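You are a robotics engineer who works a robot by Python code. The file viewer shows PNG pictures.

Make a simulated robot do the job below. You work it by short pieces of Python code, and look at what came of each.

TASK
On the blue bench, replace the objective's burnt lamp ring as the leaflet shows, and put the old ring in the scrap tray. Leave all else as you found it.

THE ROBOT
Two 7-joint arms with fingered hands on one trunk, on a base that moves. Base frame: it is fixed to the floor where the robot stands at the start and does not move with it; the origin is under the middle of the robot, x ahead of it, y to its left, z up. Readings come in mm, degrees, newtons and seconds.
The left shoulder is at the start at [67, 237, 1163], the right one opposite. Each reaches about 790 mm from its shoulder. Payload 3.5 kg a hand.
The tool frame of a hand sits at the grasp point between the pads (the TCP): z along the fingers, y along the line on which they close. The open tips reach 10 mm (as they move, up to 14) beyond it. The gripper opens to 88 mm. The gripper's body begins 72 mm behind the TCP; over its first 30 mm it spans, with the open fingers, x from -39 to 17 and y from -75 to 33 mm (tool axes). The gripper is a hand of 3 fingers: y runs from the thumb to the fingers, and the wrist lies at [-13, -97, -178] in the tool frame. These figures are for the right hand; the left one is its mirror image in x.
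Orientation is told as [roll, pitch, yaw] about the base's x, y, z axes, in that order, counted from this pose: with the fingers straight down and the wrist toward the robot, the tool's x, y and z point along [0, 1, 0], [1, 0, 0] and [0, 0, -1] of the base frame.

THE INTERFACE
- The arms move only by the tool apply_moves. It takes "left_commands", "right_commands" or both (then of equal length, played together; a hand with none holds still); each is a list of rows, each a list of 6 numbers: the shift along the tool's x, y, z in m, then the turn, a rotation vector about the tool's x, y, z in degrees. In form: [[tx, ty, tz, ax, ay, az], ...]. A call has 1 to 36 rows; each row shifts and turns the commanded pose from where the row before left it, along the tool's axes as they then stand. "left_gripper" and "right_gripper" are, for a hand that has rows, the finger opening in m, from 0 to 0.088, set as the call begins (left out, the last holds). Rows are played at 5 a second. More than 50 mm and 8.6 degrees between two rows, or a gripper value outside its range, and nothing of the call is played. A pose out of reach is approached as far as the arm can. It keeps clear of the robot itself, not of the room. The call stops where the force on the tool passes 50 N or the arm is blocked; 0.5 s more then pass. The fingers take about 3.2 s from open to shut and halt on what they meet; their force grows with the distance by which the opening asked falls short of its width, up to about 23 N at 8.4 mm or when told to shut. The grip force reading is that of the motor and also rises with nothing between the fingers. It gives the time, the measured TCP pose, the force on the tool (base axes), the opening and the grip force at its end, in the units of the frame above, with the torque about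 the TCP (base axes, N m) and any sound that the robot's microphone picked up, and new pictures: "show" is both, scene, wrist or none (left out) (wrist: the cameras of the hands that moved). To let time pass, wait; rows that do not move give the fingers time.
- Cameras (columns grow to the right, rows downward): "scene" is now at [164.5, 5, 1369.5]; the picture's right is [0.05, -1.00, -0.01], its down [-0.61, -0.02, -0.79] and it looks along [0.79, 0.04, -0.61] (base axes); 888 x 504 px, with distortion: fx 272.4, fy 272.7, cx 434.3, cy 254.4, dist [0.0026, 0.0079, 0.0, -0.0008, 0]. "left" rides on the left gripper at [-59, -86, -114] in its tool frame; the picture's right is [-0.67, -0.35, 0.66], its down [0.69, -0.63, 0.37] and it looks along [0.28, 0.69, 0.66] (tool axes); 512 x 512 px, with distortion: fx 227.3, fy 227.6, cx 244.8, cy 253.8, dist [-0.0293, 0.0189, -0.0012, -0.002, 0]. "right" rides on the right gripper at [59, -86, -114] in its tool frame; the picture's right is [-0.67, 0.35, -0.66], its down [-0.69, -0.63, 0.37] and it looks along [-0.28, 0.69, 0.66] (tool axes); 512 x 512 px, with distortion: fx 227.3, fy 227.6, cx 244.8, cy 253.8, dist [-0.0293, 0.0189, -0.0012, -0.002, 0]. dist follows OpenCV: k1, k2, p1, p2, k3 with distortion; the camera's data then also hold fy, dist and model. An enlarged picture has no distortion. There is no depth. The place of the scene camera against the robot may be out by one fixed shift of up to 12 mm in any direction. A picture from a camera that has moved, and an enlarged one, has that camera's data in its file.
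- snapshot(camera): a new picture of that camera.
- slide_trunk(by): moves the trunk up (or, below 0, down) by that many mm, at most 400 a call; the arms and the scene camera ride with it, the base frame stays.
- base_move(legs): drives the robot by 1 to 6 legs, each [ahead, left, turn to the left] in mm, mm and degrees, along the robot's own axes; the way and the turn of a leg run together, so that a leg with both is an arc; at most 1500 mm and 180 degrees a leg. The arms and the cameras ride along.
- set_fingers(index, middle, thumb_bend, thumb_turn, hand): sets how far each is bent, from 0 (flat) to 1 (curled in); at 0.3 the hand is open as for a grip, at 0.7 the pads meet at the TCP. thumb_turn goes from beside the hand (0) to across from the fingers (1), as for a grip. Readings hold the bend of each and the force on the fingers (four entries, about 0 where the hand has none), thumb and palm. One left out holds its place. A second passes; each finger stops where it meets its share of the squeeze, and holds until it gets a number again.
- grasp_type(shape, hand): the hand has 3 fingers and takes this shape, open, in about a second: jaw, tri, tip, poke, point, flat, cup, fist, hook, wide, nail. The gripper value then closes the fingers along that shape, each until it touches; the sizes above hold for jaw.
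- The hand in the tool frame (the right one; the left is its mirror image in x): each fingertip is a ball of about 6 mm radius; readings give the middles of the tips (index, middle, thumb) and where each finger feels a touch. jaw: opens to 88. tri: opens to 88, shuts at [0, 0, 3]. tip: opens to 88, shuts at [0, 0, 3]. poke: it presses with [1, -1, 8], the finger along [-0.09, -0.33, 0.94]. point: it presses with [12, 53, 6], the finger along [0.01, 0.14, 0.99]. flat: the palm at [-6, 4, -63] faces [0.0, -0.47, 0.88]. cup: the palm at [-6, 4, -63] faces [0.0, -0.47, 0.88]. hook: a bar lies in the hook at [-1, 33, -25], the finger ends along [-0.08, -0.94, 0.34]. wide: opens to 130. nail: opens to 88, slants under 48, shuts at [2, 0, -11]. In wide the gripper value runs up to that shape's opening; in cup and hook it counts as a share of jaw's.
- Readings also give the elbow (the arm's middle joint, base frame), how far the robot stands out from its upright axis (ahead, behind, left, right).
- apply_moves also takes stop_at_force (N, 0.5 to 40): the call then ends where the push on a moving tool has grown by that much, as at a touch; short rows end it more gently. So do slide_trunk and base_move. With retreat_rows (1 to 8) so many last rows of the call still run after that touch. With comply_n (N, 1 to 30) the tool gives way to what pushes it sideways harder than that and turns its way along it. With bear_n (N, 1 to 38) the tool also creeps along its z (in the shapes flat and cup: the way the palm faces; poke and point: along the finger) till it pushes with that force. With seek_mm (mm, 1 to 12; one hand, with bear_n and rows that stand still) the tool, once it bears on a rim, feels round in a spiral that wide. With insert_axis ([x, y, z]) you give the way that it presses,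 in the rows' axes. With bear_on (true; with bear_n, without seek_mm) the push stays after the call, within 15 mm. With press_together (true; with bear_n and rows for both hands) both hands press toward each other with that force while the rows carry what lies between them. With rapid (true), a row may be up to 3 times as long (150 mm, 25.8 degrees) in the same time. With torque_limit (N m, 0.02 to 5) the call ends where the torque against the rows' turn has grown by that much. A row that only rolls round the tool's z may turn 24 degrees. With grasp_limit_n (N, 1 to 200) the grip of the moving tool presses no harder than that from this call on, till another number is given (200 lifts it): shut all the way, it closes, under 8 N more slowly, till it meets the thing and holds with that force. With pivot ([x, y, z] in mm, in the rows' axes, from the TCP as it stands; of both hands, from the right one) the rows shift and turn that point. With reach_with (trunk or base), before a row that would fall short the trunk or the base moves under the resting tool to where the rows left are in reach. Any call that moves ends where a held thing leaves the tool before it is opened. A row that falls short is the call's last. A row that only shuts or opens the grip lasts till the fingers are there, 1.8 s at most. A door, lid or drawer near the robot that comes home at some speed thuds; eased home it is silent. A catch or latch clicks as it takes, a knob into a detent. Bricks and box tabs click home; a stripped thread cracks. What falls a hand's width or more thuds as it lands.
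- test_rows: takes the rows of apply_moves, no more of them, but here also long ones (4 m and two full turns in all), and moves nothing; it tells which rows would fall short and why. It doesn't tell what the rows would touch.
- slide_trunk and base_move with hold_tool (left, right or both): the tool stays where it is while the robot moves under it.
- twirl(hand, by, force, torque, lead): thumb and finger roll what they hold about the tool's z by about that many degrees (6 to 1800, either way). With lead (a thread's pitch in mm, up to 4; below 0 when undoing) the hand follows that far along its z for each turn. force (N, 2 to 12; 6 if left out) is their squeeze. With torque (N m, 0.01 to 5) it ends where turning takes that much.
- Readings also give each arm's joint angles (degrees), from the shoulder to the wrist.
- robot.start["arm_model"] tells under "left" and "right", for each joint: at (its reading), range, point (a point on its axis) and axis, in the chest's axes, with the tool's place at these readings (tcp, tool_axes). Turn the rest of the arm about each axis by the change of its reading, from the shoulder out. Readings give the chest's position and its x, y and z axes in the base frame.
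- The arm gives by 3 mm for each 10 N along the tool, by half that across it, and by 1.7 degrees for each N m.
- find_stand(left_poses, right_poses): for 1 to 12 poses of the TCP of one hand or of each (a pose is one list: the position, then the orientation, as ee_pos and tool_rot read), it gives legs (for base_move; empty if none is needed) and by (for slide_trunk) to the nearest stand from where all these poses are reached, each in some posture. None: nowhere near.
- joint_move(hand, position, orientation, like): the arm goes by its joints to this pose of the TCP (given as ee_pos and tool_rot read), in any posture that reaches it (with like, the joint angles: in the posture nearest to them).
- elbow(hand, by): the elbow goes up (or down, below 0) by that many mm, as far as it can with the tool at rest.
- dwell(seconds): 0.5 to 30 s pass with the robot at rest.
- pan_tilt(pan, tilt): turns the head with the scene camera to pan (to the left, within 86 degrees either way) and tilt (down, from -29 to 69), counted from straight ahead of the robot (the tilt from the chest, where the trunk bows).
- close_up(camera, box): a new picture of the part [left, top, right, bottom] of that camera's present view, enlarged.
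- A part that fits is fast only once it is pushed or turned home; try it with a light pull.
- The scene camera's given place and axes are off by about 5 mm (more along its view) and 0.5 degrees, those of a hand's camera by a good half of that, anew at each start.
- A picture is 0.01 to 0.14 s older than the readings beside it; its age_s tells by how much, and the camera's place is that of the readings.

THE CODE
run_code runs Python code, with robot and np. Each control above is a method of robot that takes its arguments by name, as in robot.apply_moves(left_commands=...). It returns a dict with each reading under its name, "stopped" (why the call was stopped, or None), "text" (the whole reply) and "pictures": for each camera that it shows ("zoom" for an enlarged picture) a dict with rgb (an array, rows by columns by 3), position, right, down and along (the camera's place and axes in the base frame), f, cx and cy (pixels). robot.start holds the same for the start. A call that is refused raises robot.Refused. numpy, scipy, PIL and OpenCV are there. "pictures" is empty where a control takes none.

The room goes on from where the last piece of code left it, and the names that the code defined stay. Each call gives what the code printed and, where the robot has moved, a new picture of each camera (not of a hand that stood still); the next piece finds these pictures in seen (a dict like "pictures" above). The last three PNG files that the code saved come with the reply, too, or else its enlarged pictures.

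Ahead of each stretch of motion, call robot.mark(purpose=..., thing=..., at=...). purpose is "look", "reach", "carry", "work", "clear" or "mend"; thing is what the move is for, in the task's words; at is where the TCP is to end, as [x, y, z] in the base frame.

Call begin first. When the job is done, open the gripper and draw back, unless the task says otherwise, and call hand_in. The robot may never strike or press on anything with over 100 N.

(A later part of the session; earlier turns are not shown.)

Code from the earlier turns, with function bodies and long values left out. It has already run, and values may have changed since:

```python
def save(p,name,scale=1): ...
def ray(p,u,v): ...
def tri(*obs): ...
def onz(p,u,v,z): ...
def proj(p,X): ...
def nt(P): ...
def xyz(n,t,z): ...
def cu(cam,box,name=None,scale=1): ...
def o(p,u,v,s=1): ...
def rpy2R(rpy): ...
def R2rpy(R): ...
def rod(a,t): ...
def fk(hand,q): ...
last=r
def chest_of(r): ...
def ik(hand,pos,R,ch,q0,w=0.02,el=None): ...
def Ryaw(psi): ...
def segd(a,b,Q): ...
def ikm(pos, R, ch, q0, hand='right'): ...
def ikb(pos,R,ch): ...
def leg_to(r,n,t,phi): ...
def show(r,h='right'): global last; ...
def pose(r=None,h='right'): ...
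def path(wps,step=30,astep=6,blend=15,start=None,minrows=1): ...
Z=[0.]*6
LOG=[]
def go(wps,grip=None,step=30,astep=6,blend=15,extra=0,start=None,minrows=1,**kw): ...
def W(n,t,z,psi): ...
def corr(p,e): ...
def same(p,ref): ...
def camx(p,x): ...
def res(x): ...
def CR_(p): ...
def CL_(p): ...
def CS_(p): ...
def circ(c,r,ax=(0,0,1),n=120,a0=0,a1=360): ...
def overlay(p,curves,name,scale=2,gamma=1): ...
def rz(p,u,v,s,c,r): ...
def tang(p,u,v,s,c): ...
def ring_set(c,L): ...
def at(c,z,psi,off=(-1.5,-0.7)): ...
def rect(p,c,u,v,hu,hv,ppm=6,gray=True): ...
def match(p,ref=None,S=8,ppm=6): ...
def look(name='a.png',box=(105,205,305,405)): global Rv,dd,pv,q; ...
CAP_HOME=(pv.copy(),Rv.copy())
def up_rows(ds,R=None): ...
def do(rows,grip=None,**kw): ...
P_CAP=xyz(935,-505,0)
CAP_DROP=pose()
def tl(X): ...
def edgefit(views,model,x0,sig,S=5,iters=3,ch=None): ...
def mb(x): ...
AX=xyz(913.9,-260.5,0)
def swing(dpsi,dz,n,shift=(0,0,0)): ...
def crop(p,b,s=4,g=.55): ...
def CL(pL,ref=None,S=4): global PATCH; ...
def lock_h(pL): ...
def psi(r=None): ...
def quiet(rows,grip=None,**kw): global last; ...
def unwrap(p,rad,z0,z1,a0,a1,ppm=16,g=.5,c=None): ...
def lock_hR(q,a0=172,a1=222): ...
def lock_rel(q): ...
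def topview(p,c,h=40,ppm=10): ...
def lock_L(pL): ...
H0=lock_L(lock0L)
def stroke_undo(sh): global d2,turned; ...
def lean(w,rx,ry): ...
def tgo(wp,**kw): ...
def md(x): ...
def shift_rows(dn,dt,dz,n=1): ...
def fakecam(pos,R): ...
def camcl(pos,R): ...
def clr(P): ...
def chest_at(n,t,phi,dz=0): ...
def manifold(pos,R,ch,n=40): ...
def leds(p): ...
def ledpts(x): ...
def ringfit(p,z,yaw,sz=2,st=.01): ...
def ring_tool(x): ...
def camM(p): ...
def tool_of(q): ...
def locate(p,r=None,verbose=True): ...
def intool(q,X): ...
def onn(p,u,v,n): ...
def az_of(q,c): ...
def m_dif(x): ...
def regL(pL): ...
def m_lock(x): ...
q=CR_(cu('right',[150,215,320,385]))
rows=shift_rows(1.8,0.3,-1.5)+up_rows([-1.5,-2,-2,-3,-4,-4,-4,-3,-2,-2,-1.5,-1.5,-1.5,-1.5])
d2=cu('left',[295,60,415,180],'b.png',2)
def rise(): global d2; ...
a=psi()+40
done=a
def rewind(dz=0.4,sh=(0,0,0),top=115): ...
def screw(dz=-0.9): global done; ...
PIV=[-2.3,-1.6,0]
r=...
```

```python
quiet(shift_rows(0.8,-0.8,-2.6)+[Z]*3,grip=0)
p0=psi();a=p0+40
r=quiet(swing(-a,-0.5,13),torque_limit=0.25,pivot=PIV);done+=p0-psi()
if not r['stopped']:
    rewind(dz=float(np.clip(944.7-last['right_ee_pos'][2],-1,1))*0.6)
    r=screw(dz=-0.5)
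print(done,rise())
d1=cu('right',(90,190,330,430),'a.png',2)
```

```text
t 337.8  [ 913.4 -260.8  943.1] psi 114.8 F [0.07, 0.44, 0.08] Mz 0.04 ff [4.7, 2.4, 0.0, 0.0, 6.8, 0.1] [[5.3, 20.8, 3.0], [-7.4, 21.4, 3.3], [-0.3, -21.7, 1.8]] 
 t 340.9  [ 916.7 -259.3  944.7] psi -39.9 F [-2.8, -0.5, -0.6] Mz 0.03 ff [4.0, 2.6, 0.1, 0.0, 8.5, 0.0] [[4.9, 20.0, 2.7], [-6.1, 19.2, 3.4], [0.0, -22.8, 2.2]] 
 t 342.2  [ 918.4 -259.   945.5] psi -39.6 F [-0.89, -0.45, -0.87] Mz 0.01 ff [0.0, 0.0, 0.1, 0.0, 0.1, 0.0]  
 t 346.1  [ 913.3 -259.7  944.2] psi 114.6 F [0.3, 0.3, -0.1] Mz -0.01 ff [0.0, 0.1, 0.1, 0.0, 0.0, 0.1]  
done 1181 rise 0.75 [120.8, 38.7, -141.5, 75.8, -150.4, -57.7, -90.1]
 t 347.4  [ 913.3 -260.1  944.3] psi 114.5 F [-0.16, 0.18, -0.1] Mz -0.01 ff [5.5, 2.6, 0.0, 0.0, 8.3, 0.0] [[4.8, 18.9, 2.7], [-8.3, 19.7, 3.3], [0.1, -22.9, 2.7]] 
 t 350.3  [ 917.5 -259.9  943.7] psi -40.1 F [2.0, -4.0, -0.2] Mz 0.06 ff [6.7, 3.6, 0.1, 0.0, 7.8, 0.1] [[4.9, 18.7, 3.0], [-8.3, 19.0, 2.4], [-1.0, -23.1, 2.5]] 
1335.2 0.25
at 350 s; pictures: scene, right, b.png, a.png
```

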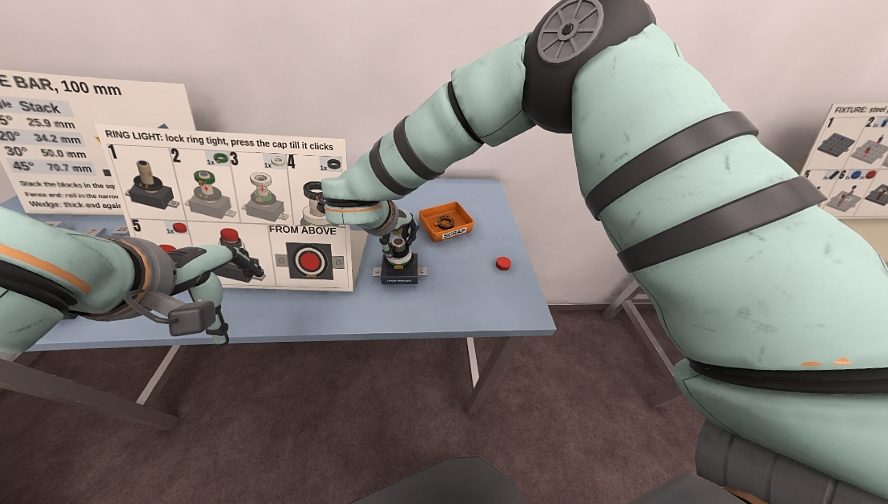

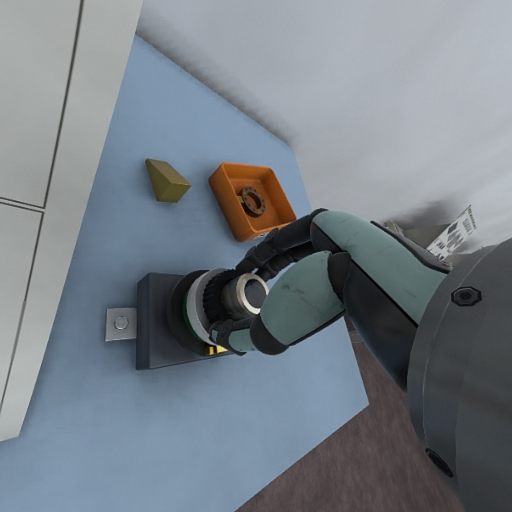

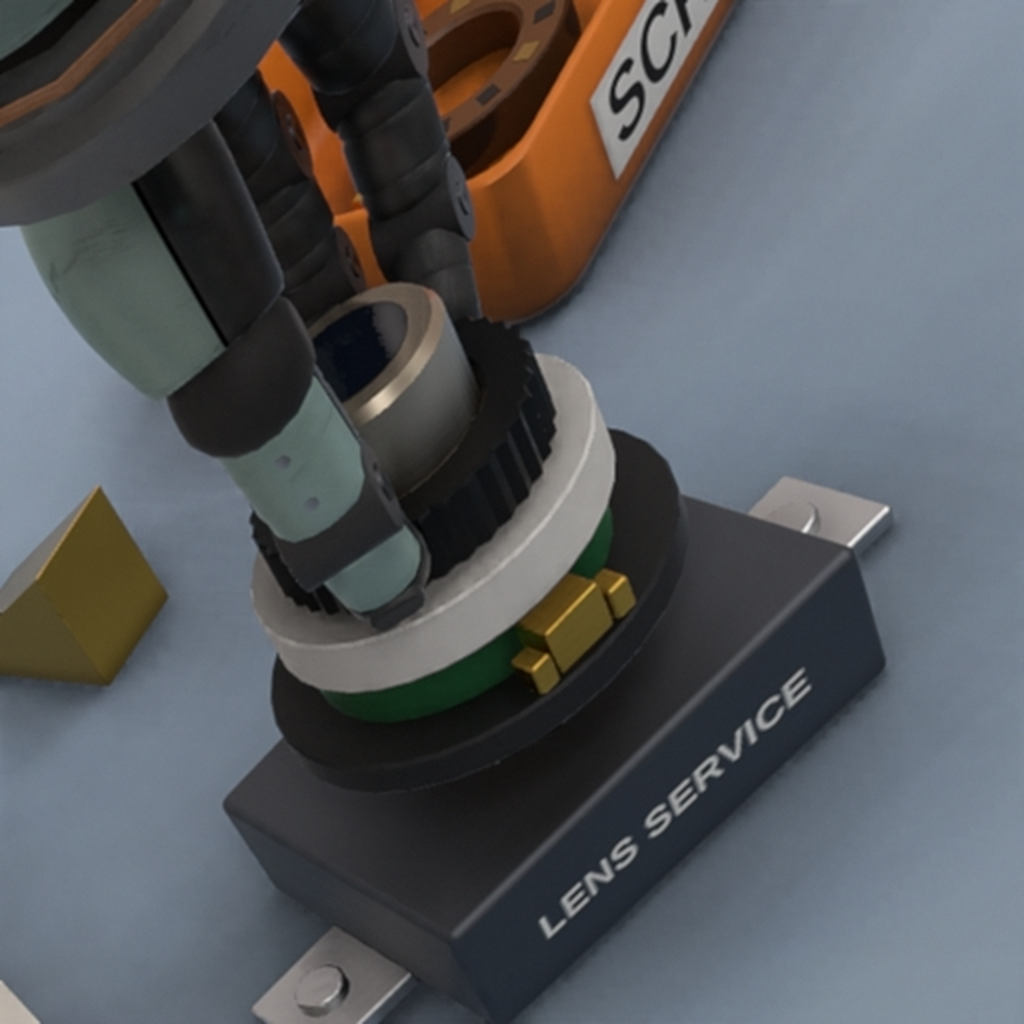

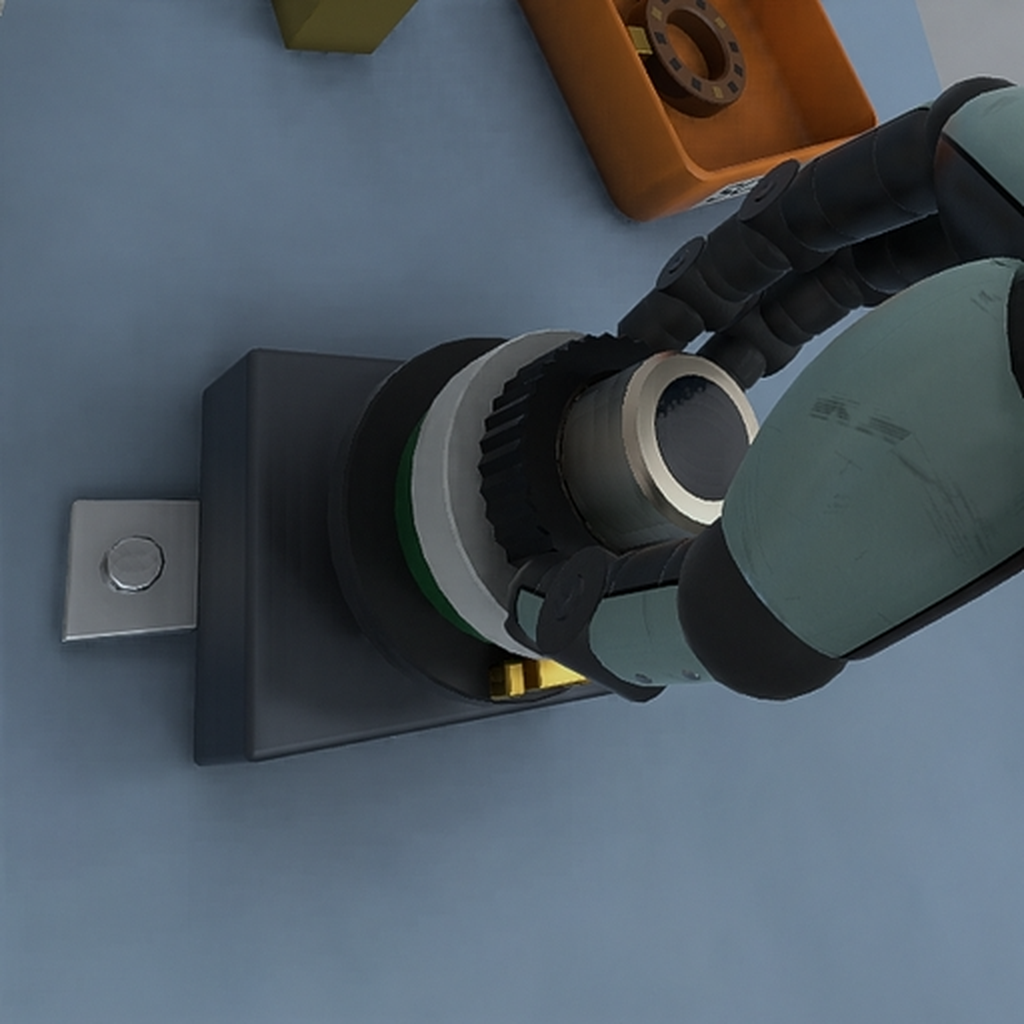

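```python
rewind(dz=0.2)
quiet([Z],grip=0,grasp_limit_n=14)
p0=psi()
rows=[[0,0,0.00002,0,0,float(a_)] for a_ in [6,12,12,12,12,10,8,6]+[4]*19]
t_=robot.test_rows(right_commands=rows)['text'].split('\n')[0];print(t_)
r=quiet(rows,torque_limit=0.3,pivot=PIV);done+=p0-psi();print(r['stopped'],r['right_wrist_torque'])
print(done,rise())
d1=cu('right',(150,215,320,385),'a.png',2);tight1=d1
```

```text
t 352.1  [ 918.7 -259.5  945.4] psi -39.9 F [0.47, -0.64, -0.15] Mz 0.0 ff [0.0, 0.0, 0.1, 0.0, 0.0, 0.0]  
 t 355.6  [ 913.2 -260.8  945.6] psi 114.9 F [-0.3, -0.1, -0.1] Mz 0.04 ff [0.0, 0.0, 0.0, 0.0, 0.0, 0.0]  
done 1335 rise 0.3 [120.8, 38.8, -141.3, 75.9, -151.3, -57.8, -89.8]
 t 357.6  [ 912.7 -259.2  946.1] psi 115.1 F [-0.55, 0.16, -0.01] Mz 0.02 ff [5.7, 2.9, 0.0, 0.0, 8.8, 0.0] [[3.4, 19.2, 3.1], [-7.5, 20.1, 2.9], [0.1, -22.5, 1.7]] 
every row is in reach
 t 363.6  [ 917.3 -259.5  944.3] psi -38.8 F [-0.1, -0.6, 0.8] Mz 0.16 ff [8.5, 4.5, 0.0, 0.1, 12.9, 0.1] [[4.0, 20.5, 2.7], [-7.6, 19.9, 2.8], [-0.9, -22.6, 1.3]] 
None [0.02, -0.02, 0.16]
1489.1 -0.25
at 364 s; pictures: scene, b.png, a.png
```

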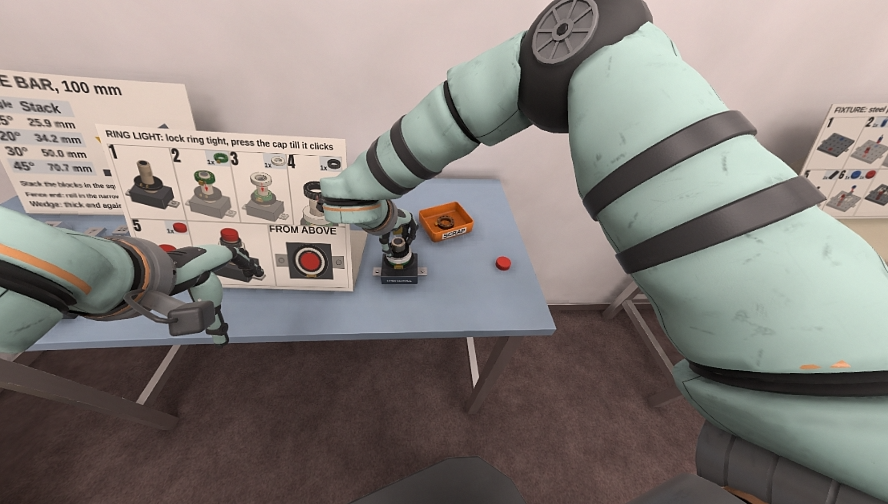

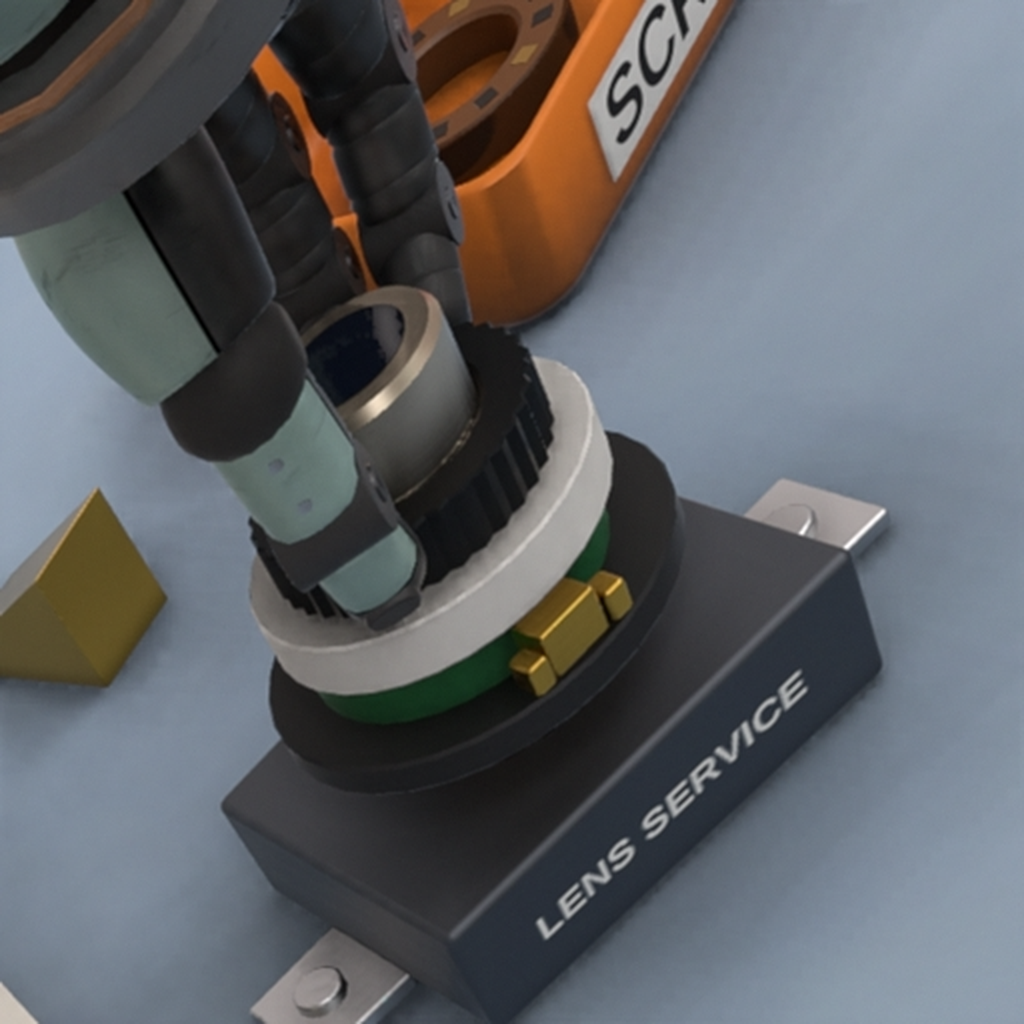

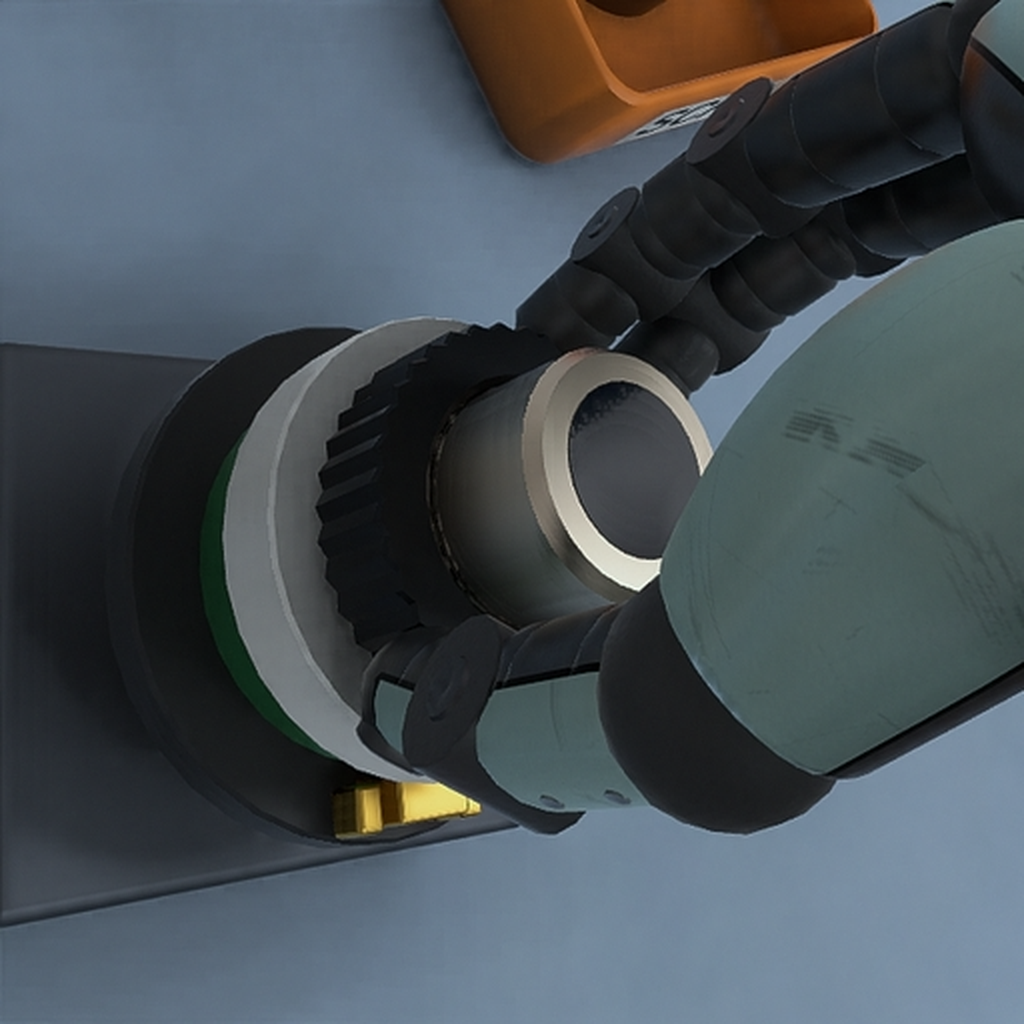

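```python
import inspect
print(pose(), psi())
print(P_CAP, AX, CAP_HOME, CAP_DROP)
```

```text
(array([953.3,   1.7, 944.3]), array([[ 3.89121579e-01,  9.21185406e-01, -1.35829607e-03],
       [ 9.21179793e-01, -3.89123950e-01, -3.21553714e-03],
       [-3.49065142e-03, -1.08420217e-19, -9.99993908e-01]])) -38.8
[1037.57752987 -229.52749184    0.        ] [ 9.50301759e+02 -1.62281175e-01  0.00000000e+00] (array([951.40967075,   1.28204395, 958.23414257]), array([[-8.29950909e-01,  5.57813485e-01,  5.06006354e-03],
       [ 5.57836426e-01,  8.29915115e-01,  7.70875058e-03],
       [ 1.00621808e-04,  9.22057232e-03, -9.99957485e-01]])) (array([1038.3, -230.2,  870.5]), array([[-7.77148895e-01,  6.29316557e-01,  5.16020920e-04],
       [ 6.29307088e-01,  7.77141227e-01, -4.90946724e-03],
       [-3.49063015e-03, -3.49065142e-03, -9.99987815e-01]]))
at 364 s; pictures: none, as the robot has not moved
```

```python
robot.mark(purpose='work',thing='lock ring',at=[953,2,944])
quiet([Z],grip=53)
a=45-psi()
rows=swing(a,0,int(np.ceil(a/17))+1)
print(robot.test_rows(right_commands=rows)['text'][:200])
quiet(rows,pivot=PIV)
print(rise())
look('a.png')
print(intool(q,np.r_[AX[:2],946]))
```

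```text
t 365.4  [ 917.9 -260.2  944.2] psi -39.0 F [-0.31, -0.46, 0.19] Mz -0.03 ff [0.1, 0.0, 0.0, 0.1, 0.0, 0.1]  
every row is in reach
right fingertips at the last pose, as now bent (base frame): [[966.0, 32.0, 942.0], [978.0, 26.0, 942.0], [939.0, -27.0, 943.0]]
 t 367.1  [ 915.9 -259.4  945.5] psi 45.0 F [-0.3, 0.4, -0.4] Mz -0.01 ff [0.0, 0.1, 0.0, 0.0, 0.1, 0.0]  
0.0
vis [ 916.4 -258.9  945.6] rpy [-0.08, 0.14, 45.01] minus reading [0.5 0.5 0.1] e [ 0.16  0.64 -2.31 -0.04 -0.1  -0.07]
[ 0.6 -2.9 -0.4]
at 367 s; pictures: scene, right, b.png, a.png
```

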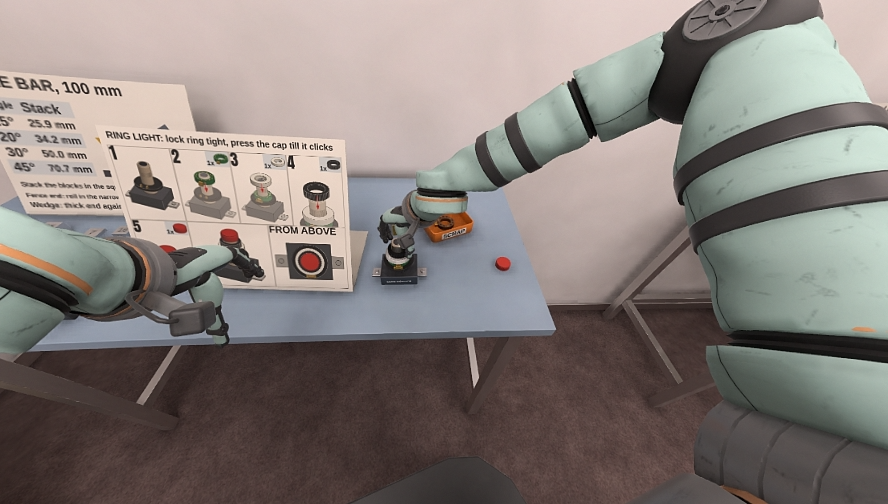

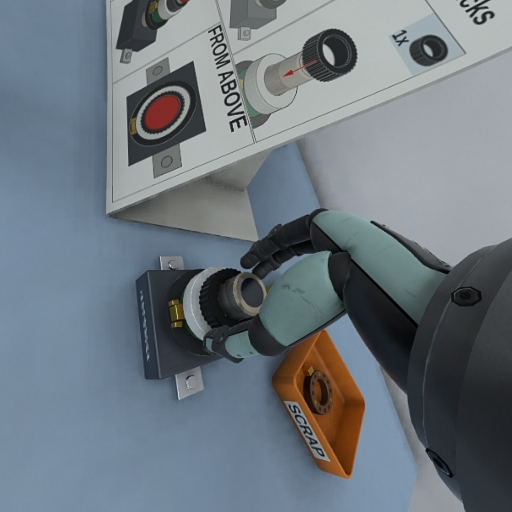

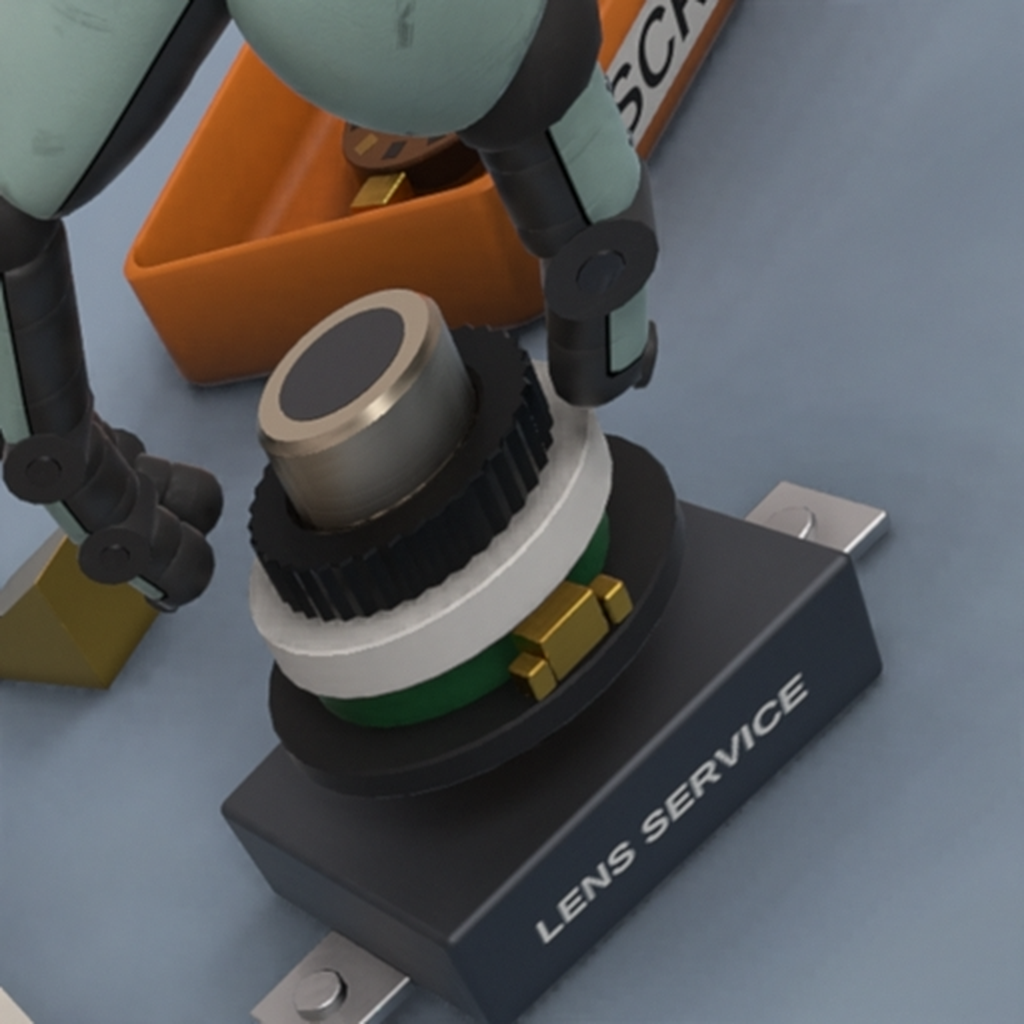

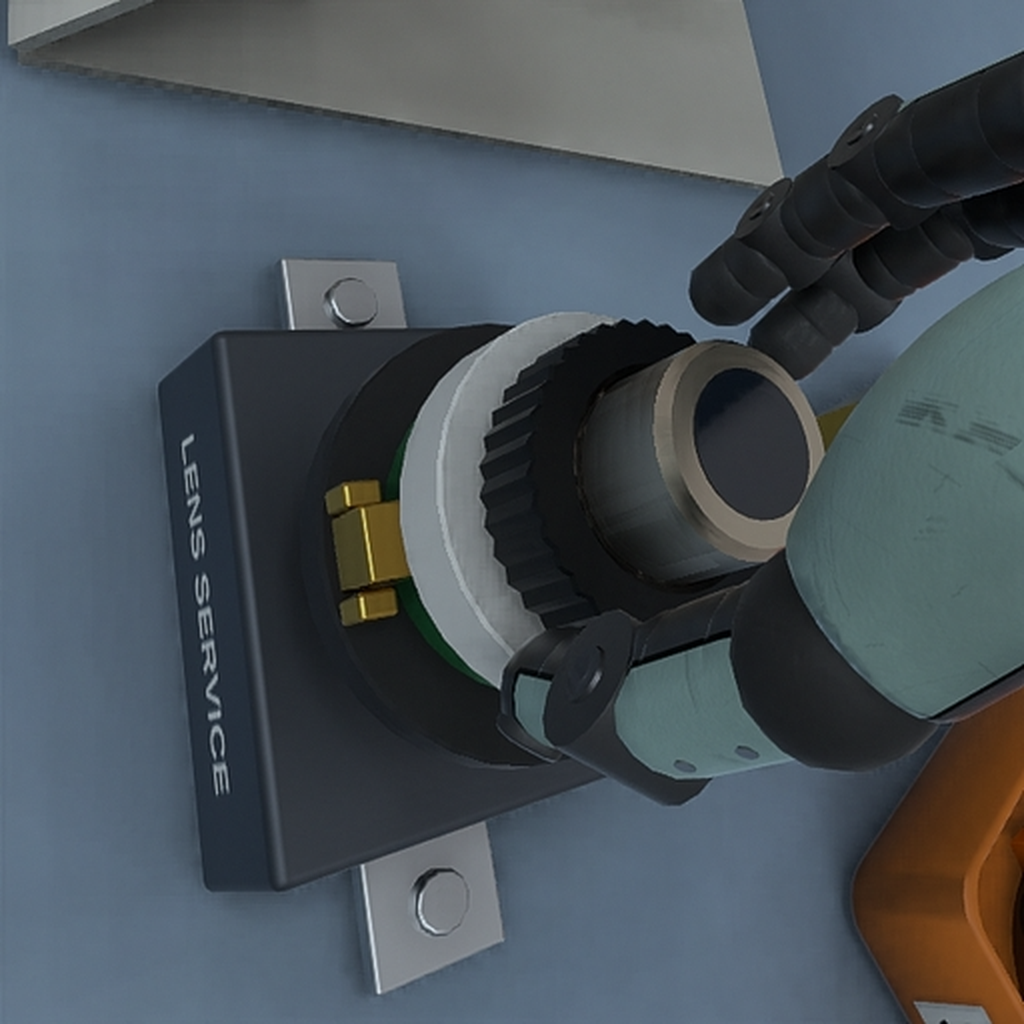

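```python
pre_L=d2; pre_R=dd
quiet([[0.002,-0.0008,0.0015,0,0,0],Z],grip=0,grasp_limit_n=18)
print(last['text'])
p0=psi()
rows=[[0,0,0,0,0,3.0]]*14
r=quiet(rows,torque_limit=0.3,pivot=PIV)
print(p0-psi(), r['right_wrist_torque'], r['stopped'])
print(rise())
cu('right',(105,205,305,405),'a.png',2);
```

```text
t 368.0  [ 915.6 -257.6  943.3] psi 45.0 F [0.6, 1.3, 1.1] Mz 0.04 ff [1.1, 1.0, 0.0, 0.0, 0.8, 0.0] [[3.7, 17.9, 4.3], [-6.7, 18.0, 4.1], [0.3, -23.3, 2.4]] 
clock: 368.0
left_ee_pos: [709.2, 124.2, 1046.9]
left_tool_rot: [0.2, 0.0, 17.4]
left_force: [-0.2, 0.0, 0.6]
left_wrist_torque: [0.01, -0.01, -0.02]
left_gripper_width: 87.7
left_grasp_force: 0.0
left_shape: jaw
left_bend: [0.3, 0.3, 0.3, 0.97]
left_finger forces: [0.0, 0.0, 0.2, 0.0, 0.0, 0.0]
left_fingertips: [[-4.9, 49.0, 2.3], [8.9, 50.6, 2.8], [-0.2, -50.4, 1.1]]
left_joint angles: [93.6, 73.0, -67.4, 139.1, 96.0, -91.8, 103.8]
left_elbow: [420.1, 319.0, 1234.3]
right_ee_pos: [951.1, 3.1, 943.3]
right_tool_rot: [-0.1, 0.0, 60.9]
right_force: [0.6, 1.3, 1.1]
right_wrist_torque: [0.0, 0.0, 0.04]
right_gripper_width: 39.0
right_grasp_force: 6.8
right_shape: jaw
right_bend: [0.54, 0.55, 0.49, 1.0]
right_finger forces: [1.1, 1.0, 0.0, 0.0, 0.8, 0.0]
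right_fingertips: [[4.7, 22.9, 4.7], [-9.1, 23.1, 3.4], [-0.2, -29.2, 3.2]]
right_touch: [[3.7, 17.9, 4.3], [-6.7, 18.0, 4.1], [0.3, -23.3, 2.4]]
right_joint angles: [121.5, 50.0, -127.6, 105.0, -123.1, 26.6, -112.5]
right_elbow: [889.6, -308.4, 1308.8]
right joints allow a turn about the tool's z of: [210.0, -10.0]
trunk travel left (down, up): [-231.0, 223.0]
robot x, y, heading: [438.0, -207.0, 32.7]
stands out: [601.0, 259.0, 515.0, 404.0]
chest position: [448.3, -199.7, 1155.7]
chest axes: [[0.8319, 0.5383, -0.1348], [-0.5433, 0.8395, -0.0004], [0.1129, 0.0736, 0.9909]]
head pan, tilt: [-20.0, 40.1]
 t 374.2 stopped in row 13 (right hand): the torque grew by the amount asked; the commanded pose is [ 916.6 -255.7  944.3] psi 8.8 F [0.6, 3.4, -0.2] Mz 0.25 ff [12.0, 6.7, 0.0, 0.0, 15.0, 0.1] [[4.7, 18.1, 4.1], [-7.6, 18.6, 3.4], [0.1, -21.9, 1.8]] 
36.2 [0.01, 0.0, 0.25] stopped in row 13 (right hand): the torque grew by the amount asked; the commanded pose is now the measured one
-0.45
at 374 s; pictures: scene, right, b.png, a.png
```

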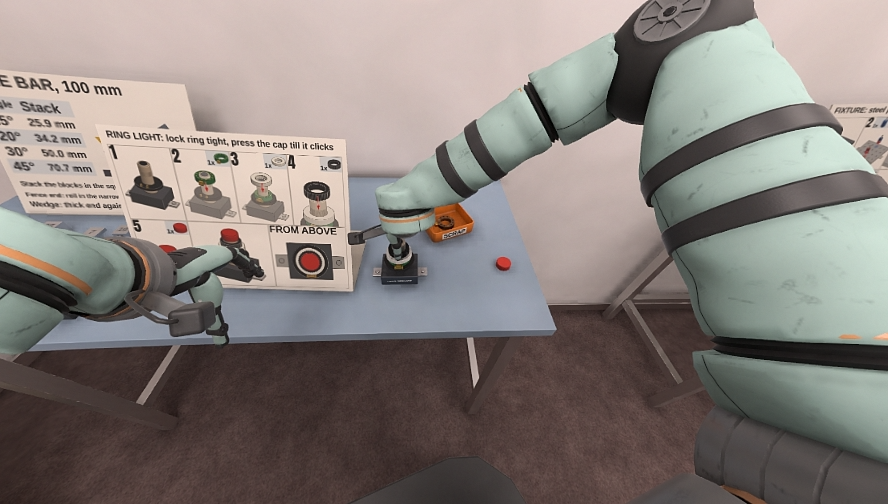

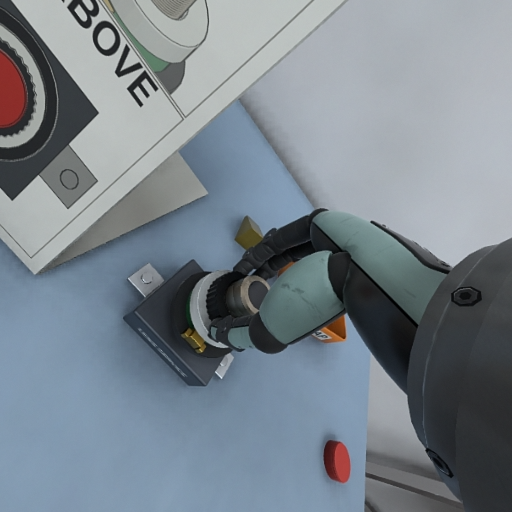

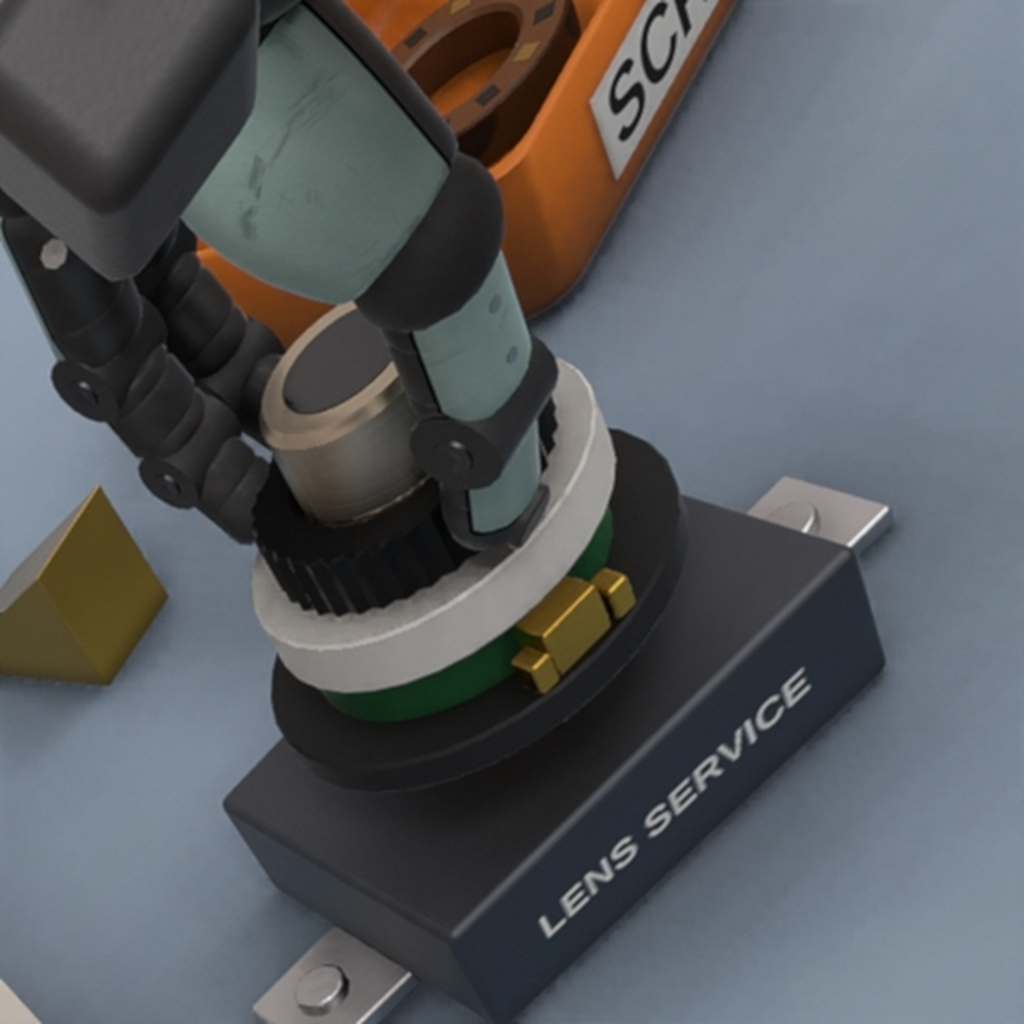

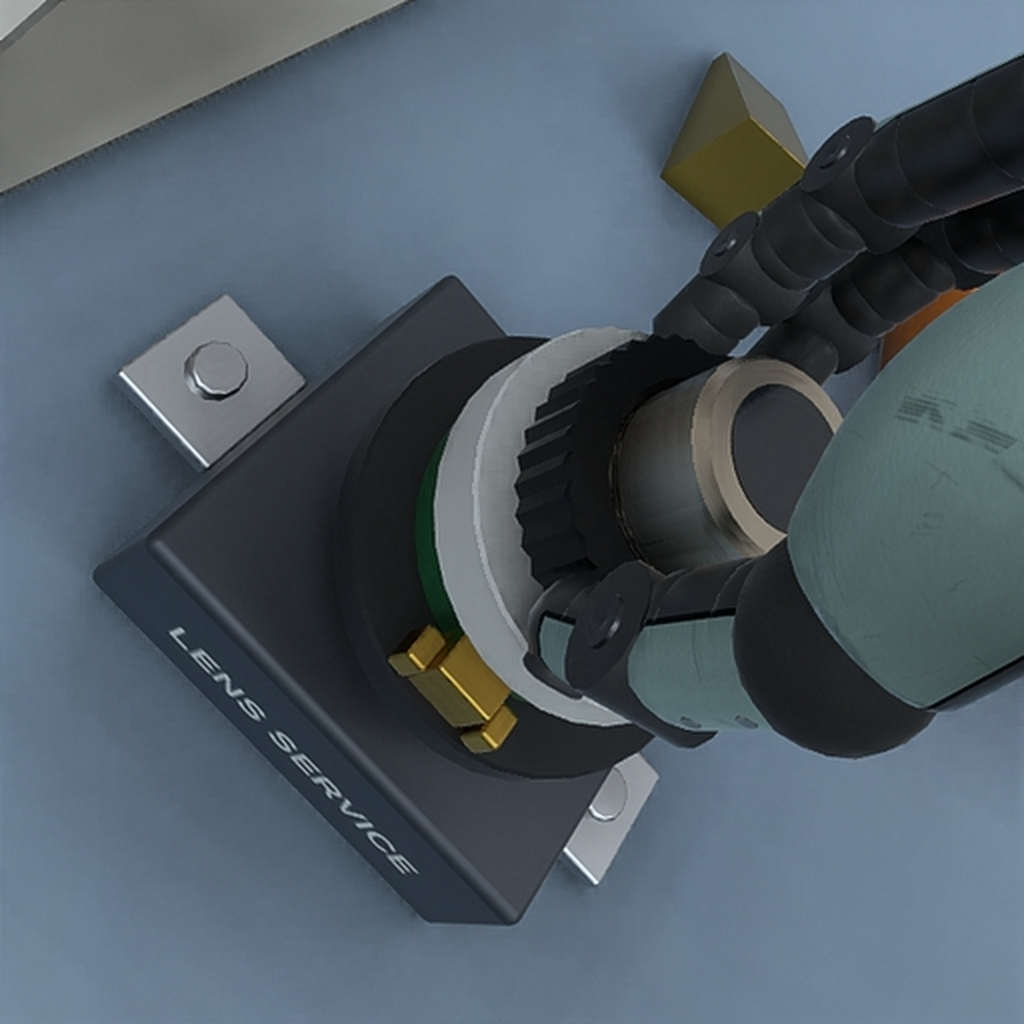

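```python
for r in LOG:
    try:
        print(r['clock'],(r['stopped'] or '')[:70],nt(r['right_ee_pos']),round(psi(r),1),r['right_force'],r['right_wrist_torque'],r['right_gripper_width'],r['right_finger forces'],r.get('heard',''))
    except Exception as e: print(e)
```

```text
7.6 [-0.4, 0.4, 0.5] [-0.02, -0.01, 0.0] 61.0 [0.0, 0.0, 0.1, 0.0, 0.1, 0.0] 
188.6  [ 915.8 -259.9  922.9] 47.6 [0.6, 0.1, 0.0] [0.02, 0.04, -0.01] 57.1 [0.0, 0.0, 0.0, 0.1, 0.0, 0.1] 
190.0  [ 912.5 -258.5  921.3] 47.6 [0.2, 0.9, 0.8] [-0.03, -0.03, 0.04] 40.9 [5.0, 3.3, 0.0, 0.0, 7.7, 0.0] 
193.3  [ 913.6 -258.2  986.7] 47.6 [-0.7, 0.1, -0.4] [-0.01, 0.0, 0.02] 39.8 [4.5, 3.5, 0.1, 0.1, 8.3, 0.0] 
197.3  [1082.3 -374.3  884.5] -27.8 [-0.2, 0.2, 0.1] [-0.02, 0.0, -0.03] 40.0 [5.3, 3.2, 0.1, 0.0, 8.7, 0.1] 
199.3 stopped in row 8 (right hand): the force on the tool changed by as muc [1082.6 -374.1  876.9] -27.8 [0.7, 0.1, 0.6] [0.0, 0.02, 0.03] 40.1 [5.5, 3.3, 0.1, 0.0, 8.9, 0.1] 
200.4  [1081.  -374.9  875.8] -27.7 [-0.1, -0.3, 0.2] [0.0, -0.01, 0.0] 54.5 [0.0, 0.1, 0.0, 0.0, 0.0, 0.1] 
202.9  [1122.5 -318.8  930.9] 15.1 [0.2, 0.9, -0.6] [0.01, -0.01, -0.02] 55.1 [0.0, 0.0, 0.0, 0.1, 0.0, 0.0] 
213.0  [1184.9 -298.7  985.2] 50.2 [-0.4, 0.1, -0.3] [-0.02, -0.03, -0.01] 61.4 [0.0, 0.0, 0.0, 0.1, 0.0, 0.0] 
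216.9  [1169.2  -20.1  893.5] 73.1 [0.1, -0.5, 0.8] [0.0, -0.01, 0.0] 61.4 [0.1, 0.0, 0.0, 0.0, 0.1, 0.0] 
218.4  [1173.5  -16.1  870.1] 73.1 [-0.4, -0.3, 0.0] [0.02, -0.01, 0.01] 59.0 [0.0, 0.0, 0.1, 0.1, 0.1, 0.0] 
220.7  [1172.1  -16.3  870.7] 73.1 [-0.4, 0.3, -0.1] [0.04, 0.0, 0.0] 39.4 [3.9, 3.5, 0.1, 0.0, 7.6, 0.1] 
222.7  [1204.7 -122.4  984.1] 56.0 [0.6, 0.4, 0.9] [0.02, -0.02, 0.03] 40.4 [4.0, 4.5, 0.0, 0.1, 8.8, 0.0] 
229.6  [ 911.4 -253.8 1157.4] 43.9 [0.2, -0.1, -0.2] [-0.03, -0.02, 0.0] 40.0 [4.7, 4.8, 0.0, 0.0, 9.7, 0.0] 
234.2  [ 912.8 -257.2  977.7] 49.5 [0.5, -0.4, -1.3] [0.01, -0.02, 0.0] 40.0 [4.7, 4.8, 0.1, 0.0, 9.7, 0.0] 
237.1  [ 915.3 -257.1  929. ] 49.5 [0.0, 0.0, 0.5] [0.02, 0.01, 0.02] 40.2 [3.0, 4.5, 0.0, 0.0, 7.7, 0.0] 
239.2 stopped in row 8 (right hand): the force on the tool changed by as muc [ 915.1 -256.   919.7] 49.5 [-0.5, 0.1, 0.7] [-0.03, -0.02, 0.0] 40.0 [4.6, 4.5, 0.0, 0.0, 8.8, 0.0] 
240.7  [ 914.6 -256.5  920.2] 49.5 [-0.2, 1.0, -0.4] [-0.01, 0.03, 0.03] 57.7 [0.0, 0.0, 0.0, 0.0, 0.0, 0.0] 
243.3  [ 879.1 -376.   892.9] 35.1 [0.6, -0.4, 0.0] [0.0, 0.03, 0.01] 65.5 [0.0, 0.0, 0.0, 0.0, 0.1, 0.0] 
244.7  [ 879.  -378.6  869.9] 35.1 [-0.9, 0.4, 1.2] [0.04, -0.02, 0.0] 65.4 [0.0, 0.9, 0.0, 0.0, 0.1, 0.1] 
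246.2  [ 878.9 -378.7  870.2] 35.1 [-0.5, 0.5, 2.4] [-0.07, 0.04, 0.02] 47.0 [4.8, 3.0, 0.1, 0.0, 9.4, 0.1] 
248.7  [ 913.8 -256.9  979.1] 41.9 [0.7, -0.5, -0.2] [-0.03, 0.0, -0.02] 46.6 [4.8, 3.2, 0.1, 0.0, 8.0, 0.0] 
252.8 stopped in row 17 (right hand): the force on the tool changed by as mu [ 913.6 -259.1  930.8] 41.8 [0.5, 0.4, 1.7] [-0.02, 0.02, 0.01] 46.5 [5.2, 3.5, 0.1, 0.1, 8.3, 0.0] 
253.9  [ 913.4 -258.8  930.4] 41.8 [0.0, 0.1, 0.8] [-0.01, -0.01, 0.01] 64.2 [0.0, 0.0, 0.0, 0.0, 0.0, 0.0] 
257.5  [ 909.4 -445.5  894.5] 35.2 [0.3, 0.4, -0.4] [-0.05, -0.03, -0.01] 64.3 [0.0, 0.1, 0.0, 0.0, 0.0, 0.1] 
258.9  [ 913.2 -444.7  871.9] 35.4 [-0.5, -0.3, 0.2] [0.0, 0.02, 0.0] 54.0 [0.0, 0.0, 0.0, 0.0, 0.1, 0.0] 
260.4  [ 913.1 -444.9  872. ] 35.1 [0.1, 0.0, 0.5] [0.03, 0.01, -0.02] 37.0 [4.3, 2.7, 0.1, 0.1, 7.2, 0.0] 
264.1  [ 909.6 -259.2  979.1] 56.8 [-0.1, -0.1, -1.0] [0.03, -0.03, 0.0] 36.7 [4.9, 2.9, 0.0, 0.1, 7.9, 0.0] 
267.8 stopped in row 15 (right hand): the force on the tool changed by as mu [ 914.2 -258.2  948.5] 56.8 [1.1, 0.1, 1.4] [-0.01, -0.02, -0.03] 36.1 [6.0, 3.8, 0.1, 0.1, 9.5, 0.0] 
269.8  [ 916.  -259.3  946.1] -39.8 [1.8, -2.7, 4.2] [-0.02, 0.0, 0.01] 36.4 [6.6, 4.2, 0.0, 0.0, 8.1, 0.1] 
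271.9  [ 915.6 -259.2  946.6] -39.9 [-0.2, 0.0, -0.8] [-0.01, 0.0, 0.0] 52.5 [0.0, 0.1, 0.0, 0.0, 0.0, 0.0] 
275.3  [ 913.2 -259.6  945.2] 115.2 [-1.3, 0.2, 0.4] [-0.03, 0.0, -0.01] 52.5 [0.1, 0.0, 0.0, 0.1, 0.0, 0.0] 
276.8  [ 913.  -259.2  945. ] 115.1 [-0.1, 0.5, -0.5] [0.01, 0.03, 0.01] 36.7 [3.3, 2.4, 0.1, 0.0, 5.1, 0.0] 
279.8  [ 917.7 -258.6  944.6] -39.9 [5.2, 1.9, 0.3] [0.03, -0.01, 0.08] 36.7 [8.1, 4.5, 0.1, 0.1, 7.7, 0.0] 
281.4  [ 915.5 -259.6  944.6] -40.0 [-0.6, -0.3, 0.0] [-0.01, -0.01, -0.02] 51.8 [0.0, 0.0, 0.1, 0.1, 0.1, 0.1] 
284.7  [ 913.6 -258.6  944.1] 115.3 [-0.3, -0.2, -0.4] [-0.03, 0.02, 0.03] 51.8 [0.0, 0.0, 0.0, 0.1, 0.0, 0.0] 
286.1  [ 913.2 -258.7  944.5] 115.1 [-0.5, -0.6, -0.3] [-0.02, -0.04, 0.0] 36.7 [4.8, 2.6, 0.1, 0.1, 7.0, 0.1] 
289.1  [ 917.5 -259.3  943.8] -40.4 [3.4, -0.4, 0.9] [0.04, -0.02, 0.06] 34.4 [6.8, 4.3, 0.0, 0.1, 7.5, 0.0] 
290.9  [ 918.7 -259.3  942.8] -40.1 [0.3, -0.1, 0.2] [-0.01, -0.02, 0.0] 52.6 [0.0, 0.1, 0.0, 0.0, 0.1, 0.0] 
294.4  [ 913.2 -258.6  944.5] 114.8 [0.7, -0.5, -0.6] [0.01, -0.03, -0.02] 52.5 [0.0, 0.1, 0.1, 0.1, 0.0, 0.0] 
296.8  [ 913.  -258.6  945. ] 114.8 [-1.2, 2.7, 0.1] [0.02, 0.03, -0.05] 34.9 [4.2, 4.4, 0.0, 0.0, 6.0, 0.0] 
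299.9  [ 917.  -260.1  944.7] -39.9 [5.0, -0.7, 0.8] [-0.05, -0.04, 0.04] 35.1 [7.0, 5.3, 0.1, 0.1, 7.3, 0.0] 
301.6  [ 916.7 -259.8  945.1] -39.9 [-0.4, -0.1, 0.6] [-0.01, -0.01, 0.0] 52.6 [0.1, 0.1, 0.1, 0.0, 0.0, 0.0] 
305.3  [ 914.3 -258.9  946.1] 115.0 [-1.1, -0.1, 0.1] [-0.02, -0.03, 0.01] 52.8 [0.0, 0.0, 0.0, 0.0, 0.0, 0.0] 
306.8  [ 913.7 -258.8  945.8] 115.0 [0.3, -1.1, -0.8] [-0.02, 0.0, -0.01] 36.8 [3.2, 1.8, 0.0, 0.0, 5.7, 0.0] 
309.8  [ 917.8 -258.6  946. ] -39.9 [2.6, -0.4, 0.7] [0.0, -0.01, 0.05] 35.5 [6.6, 4.5, 0.0, 0.0, 8.3, 0.0] 
311.6  [ 917.3 -258.6  946.4] -39.6 [-0.1, 0.1, 0.6] [0.04, 0.02, 0.02] 53.1 [0.1, 0.0, 0.1, 0.0, 0.0, 0.0] 
315.5  [ 914.3 -259.6  944.2] 114.6 [0.0, -0.1, -0.2] [-0.02, -0.02, -0.03] 53.3 [0.0, 0.0, 0.1, 0.0, 0.1, 0.0] 
317.6  [ 912.9 -257.9  945.3] 114.6 [0.8, 2.7, -1.2] [0.03, 0.04, 0.02] 35.3 [3.4, 3.1, 0.0, 0.1, 5.1, 0.0] 
320.4  [ 917.4 -260.6  944.5] -39.7 [0.3, -3.7, 0.0] [-0.04, 0.02, 0.02] 34.9 [5.4, 4.6, 0.0, 0.0, 7.6, 0.1] 
322.3  [ 918.  -258.9  946.8] -39.7 [-0.1, 0.0, -0.2] [0.01, 0.0, 0.01] 53.9 [0.0, 0.0, 0.0, 0.0, 0.1, 0.1] 
326.2  [ 912.4 -257.9  946.6] 114.8 [0.3, -0.9, 0.2] [0.04, -0.02, -0.03] 53.9 [0.0, 0.0, 0.0, 0.0, 0.0, 0.0] 
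328.5  [ 912.3 -257.9  946.5] 114.8 [-1.1, 2.1, -1.0] [0.04, 0.0, 0.01] 34.7 [6.9, 3.6, 0.0, 0.1, 7.9, 0.0] 
331.5  [ 917.7 -261.6  947.3] -39.9 [3.0, -3.3, 0.4] [0.01, -0.03, 0.03] 34.7 [7.0, 4.7, 0.0, 0.0, 7.8, 0.0] 
333.0  [ 917.4 -258.6  946. ] -39.8 [-0.6, -0.3, 0.3] [0.03, 0.03, 0.02] 54.1 [0.0, 0.1, 0.0, 0.1, 0.0, 0.0] 
336.5  [ 911.7 -260.4  948.4] 114.8 [-0.8, 0.7, -1.4] [-0.03, -0.01, -0.02] 53.5 [0.0, 0.1, 0.1, 0.0, 0.0, 0.0] 
337.8  [ 913.4 -260.8  943.1] 114.8 [-0.1, 0.4, 0.6] [-0.02, 0.0, 0.04] 37.7 [4.7, 2.4, 0.0, 0.0, 6.8, 0.1] 
340.9  [ 916.7 -259.3  944.7] -39.9 [-2.8, -0.5, -0.6] [-0.03, -0.04, 0.03] 37.0 [4.0, 2.6, 0.1, 0.0, 8.5, 0.0] 
342.2  [ 918.4 -259.   945.5] -39.6 [-0.4, 0.3, 0.3] [0.01, 0.01, 0.01] 51.6 [0.0, 0.0, 0.1, 0.0, 0.1, 0.0] 
346.1  [ 913.3 -259.7  944.2] 114.6 [0.3, 0.3, -0.1] [0.02, -0.01, -0.01] 52.0 [0.0, 0.1, 0.1, 0.0, 0.0, 0.1] 
347.4  [ 913.3 -260.1  944.3] 114.5 [0.7, -0.5, -0.2] [0.03, 0.0, -0.01] 37.0 [5.5, 2.6, 0.0, 0.0, 8.3, 0.0] 
350.3  [ 917.5 -259.9  943.7] -40.1 [2.0, -4.0, -0.2] [-0.03, -0.01, 0.06] 36.3 [6.7, 3.6, 0.1, 0.0, 7.8, 0.1] 
352.1  [ 918.7 -259.5  945.4] -39.9 [0.4, -0.2, -0.5] [-0.01, 0.02, 0.0] 52.8 [0.0, 0.0, 0.1, 0.0, 0.0, 0.0] 
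355.6  [ 913.2 -260.8  945.6] 114.9 [-0.3, -0.1, -0.1] [-0.01, 0.02, 0.04] 52.9 [0.0, 0.0, 0.0, 0.0, 0.0, 0.0] 
357.6  [ 912.7 -259.2  946.1] 115.1 [-0.7, -0.8, 0.4] [0.01, -0.02, 0.02] 37.2 [5.7, 2.9, 0.0, 0.0, 8.8, 0.0] 
363.6  [ 917.3 -259.5  944.3] -38.8 [-0.1, -0.6, 0.8] [0.02, -0.02, 0.16] 35.2 [8.5, 4.5, 0.0, 0.1, 12.9, 0.1] 
365.4  [ 917.9 -260.2  944.2] -39.0 [0.6, -0.1, -0.5] [-0.04, 0.0, -0.03] 52.7 [0.1, 0.0, 0.0, 0.1, 0.0, 0.1] 
367.1  [ 915.9 -259.4  945.5] 45.0 [-0.3, 0.4, -0.4] [0.0, 0.0, -0.01] 52.6 [0.0, 0.1, 0.0, 0.0, 0.1, 0.0] 
368.0  [ 915.6 -257.6  943.3] 45.0 [0.6, 1.3, 1.1] [0.0, 0.0, 0.04] 39.0 [1.1, 1.0, 0.0, 0.0, 0.8, 0.0] 
374.2 stopped in row 13 (right hand): the torque grew by the amount asked; t [ 916.6 -255.7  944.3] 8.8 [0.6, 3.4, -0.2] [0.01, 0.0, 0.25] 31.1 [12.0, 6.7, 0.0, 0.0, 15.0, 0.1]
at 374 s; pictures: none, as the robot has not moved
```

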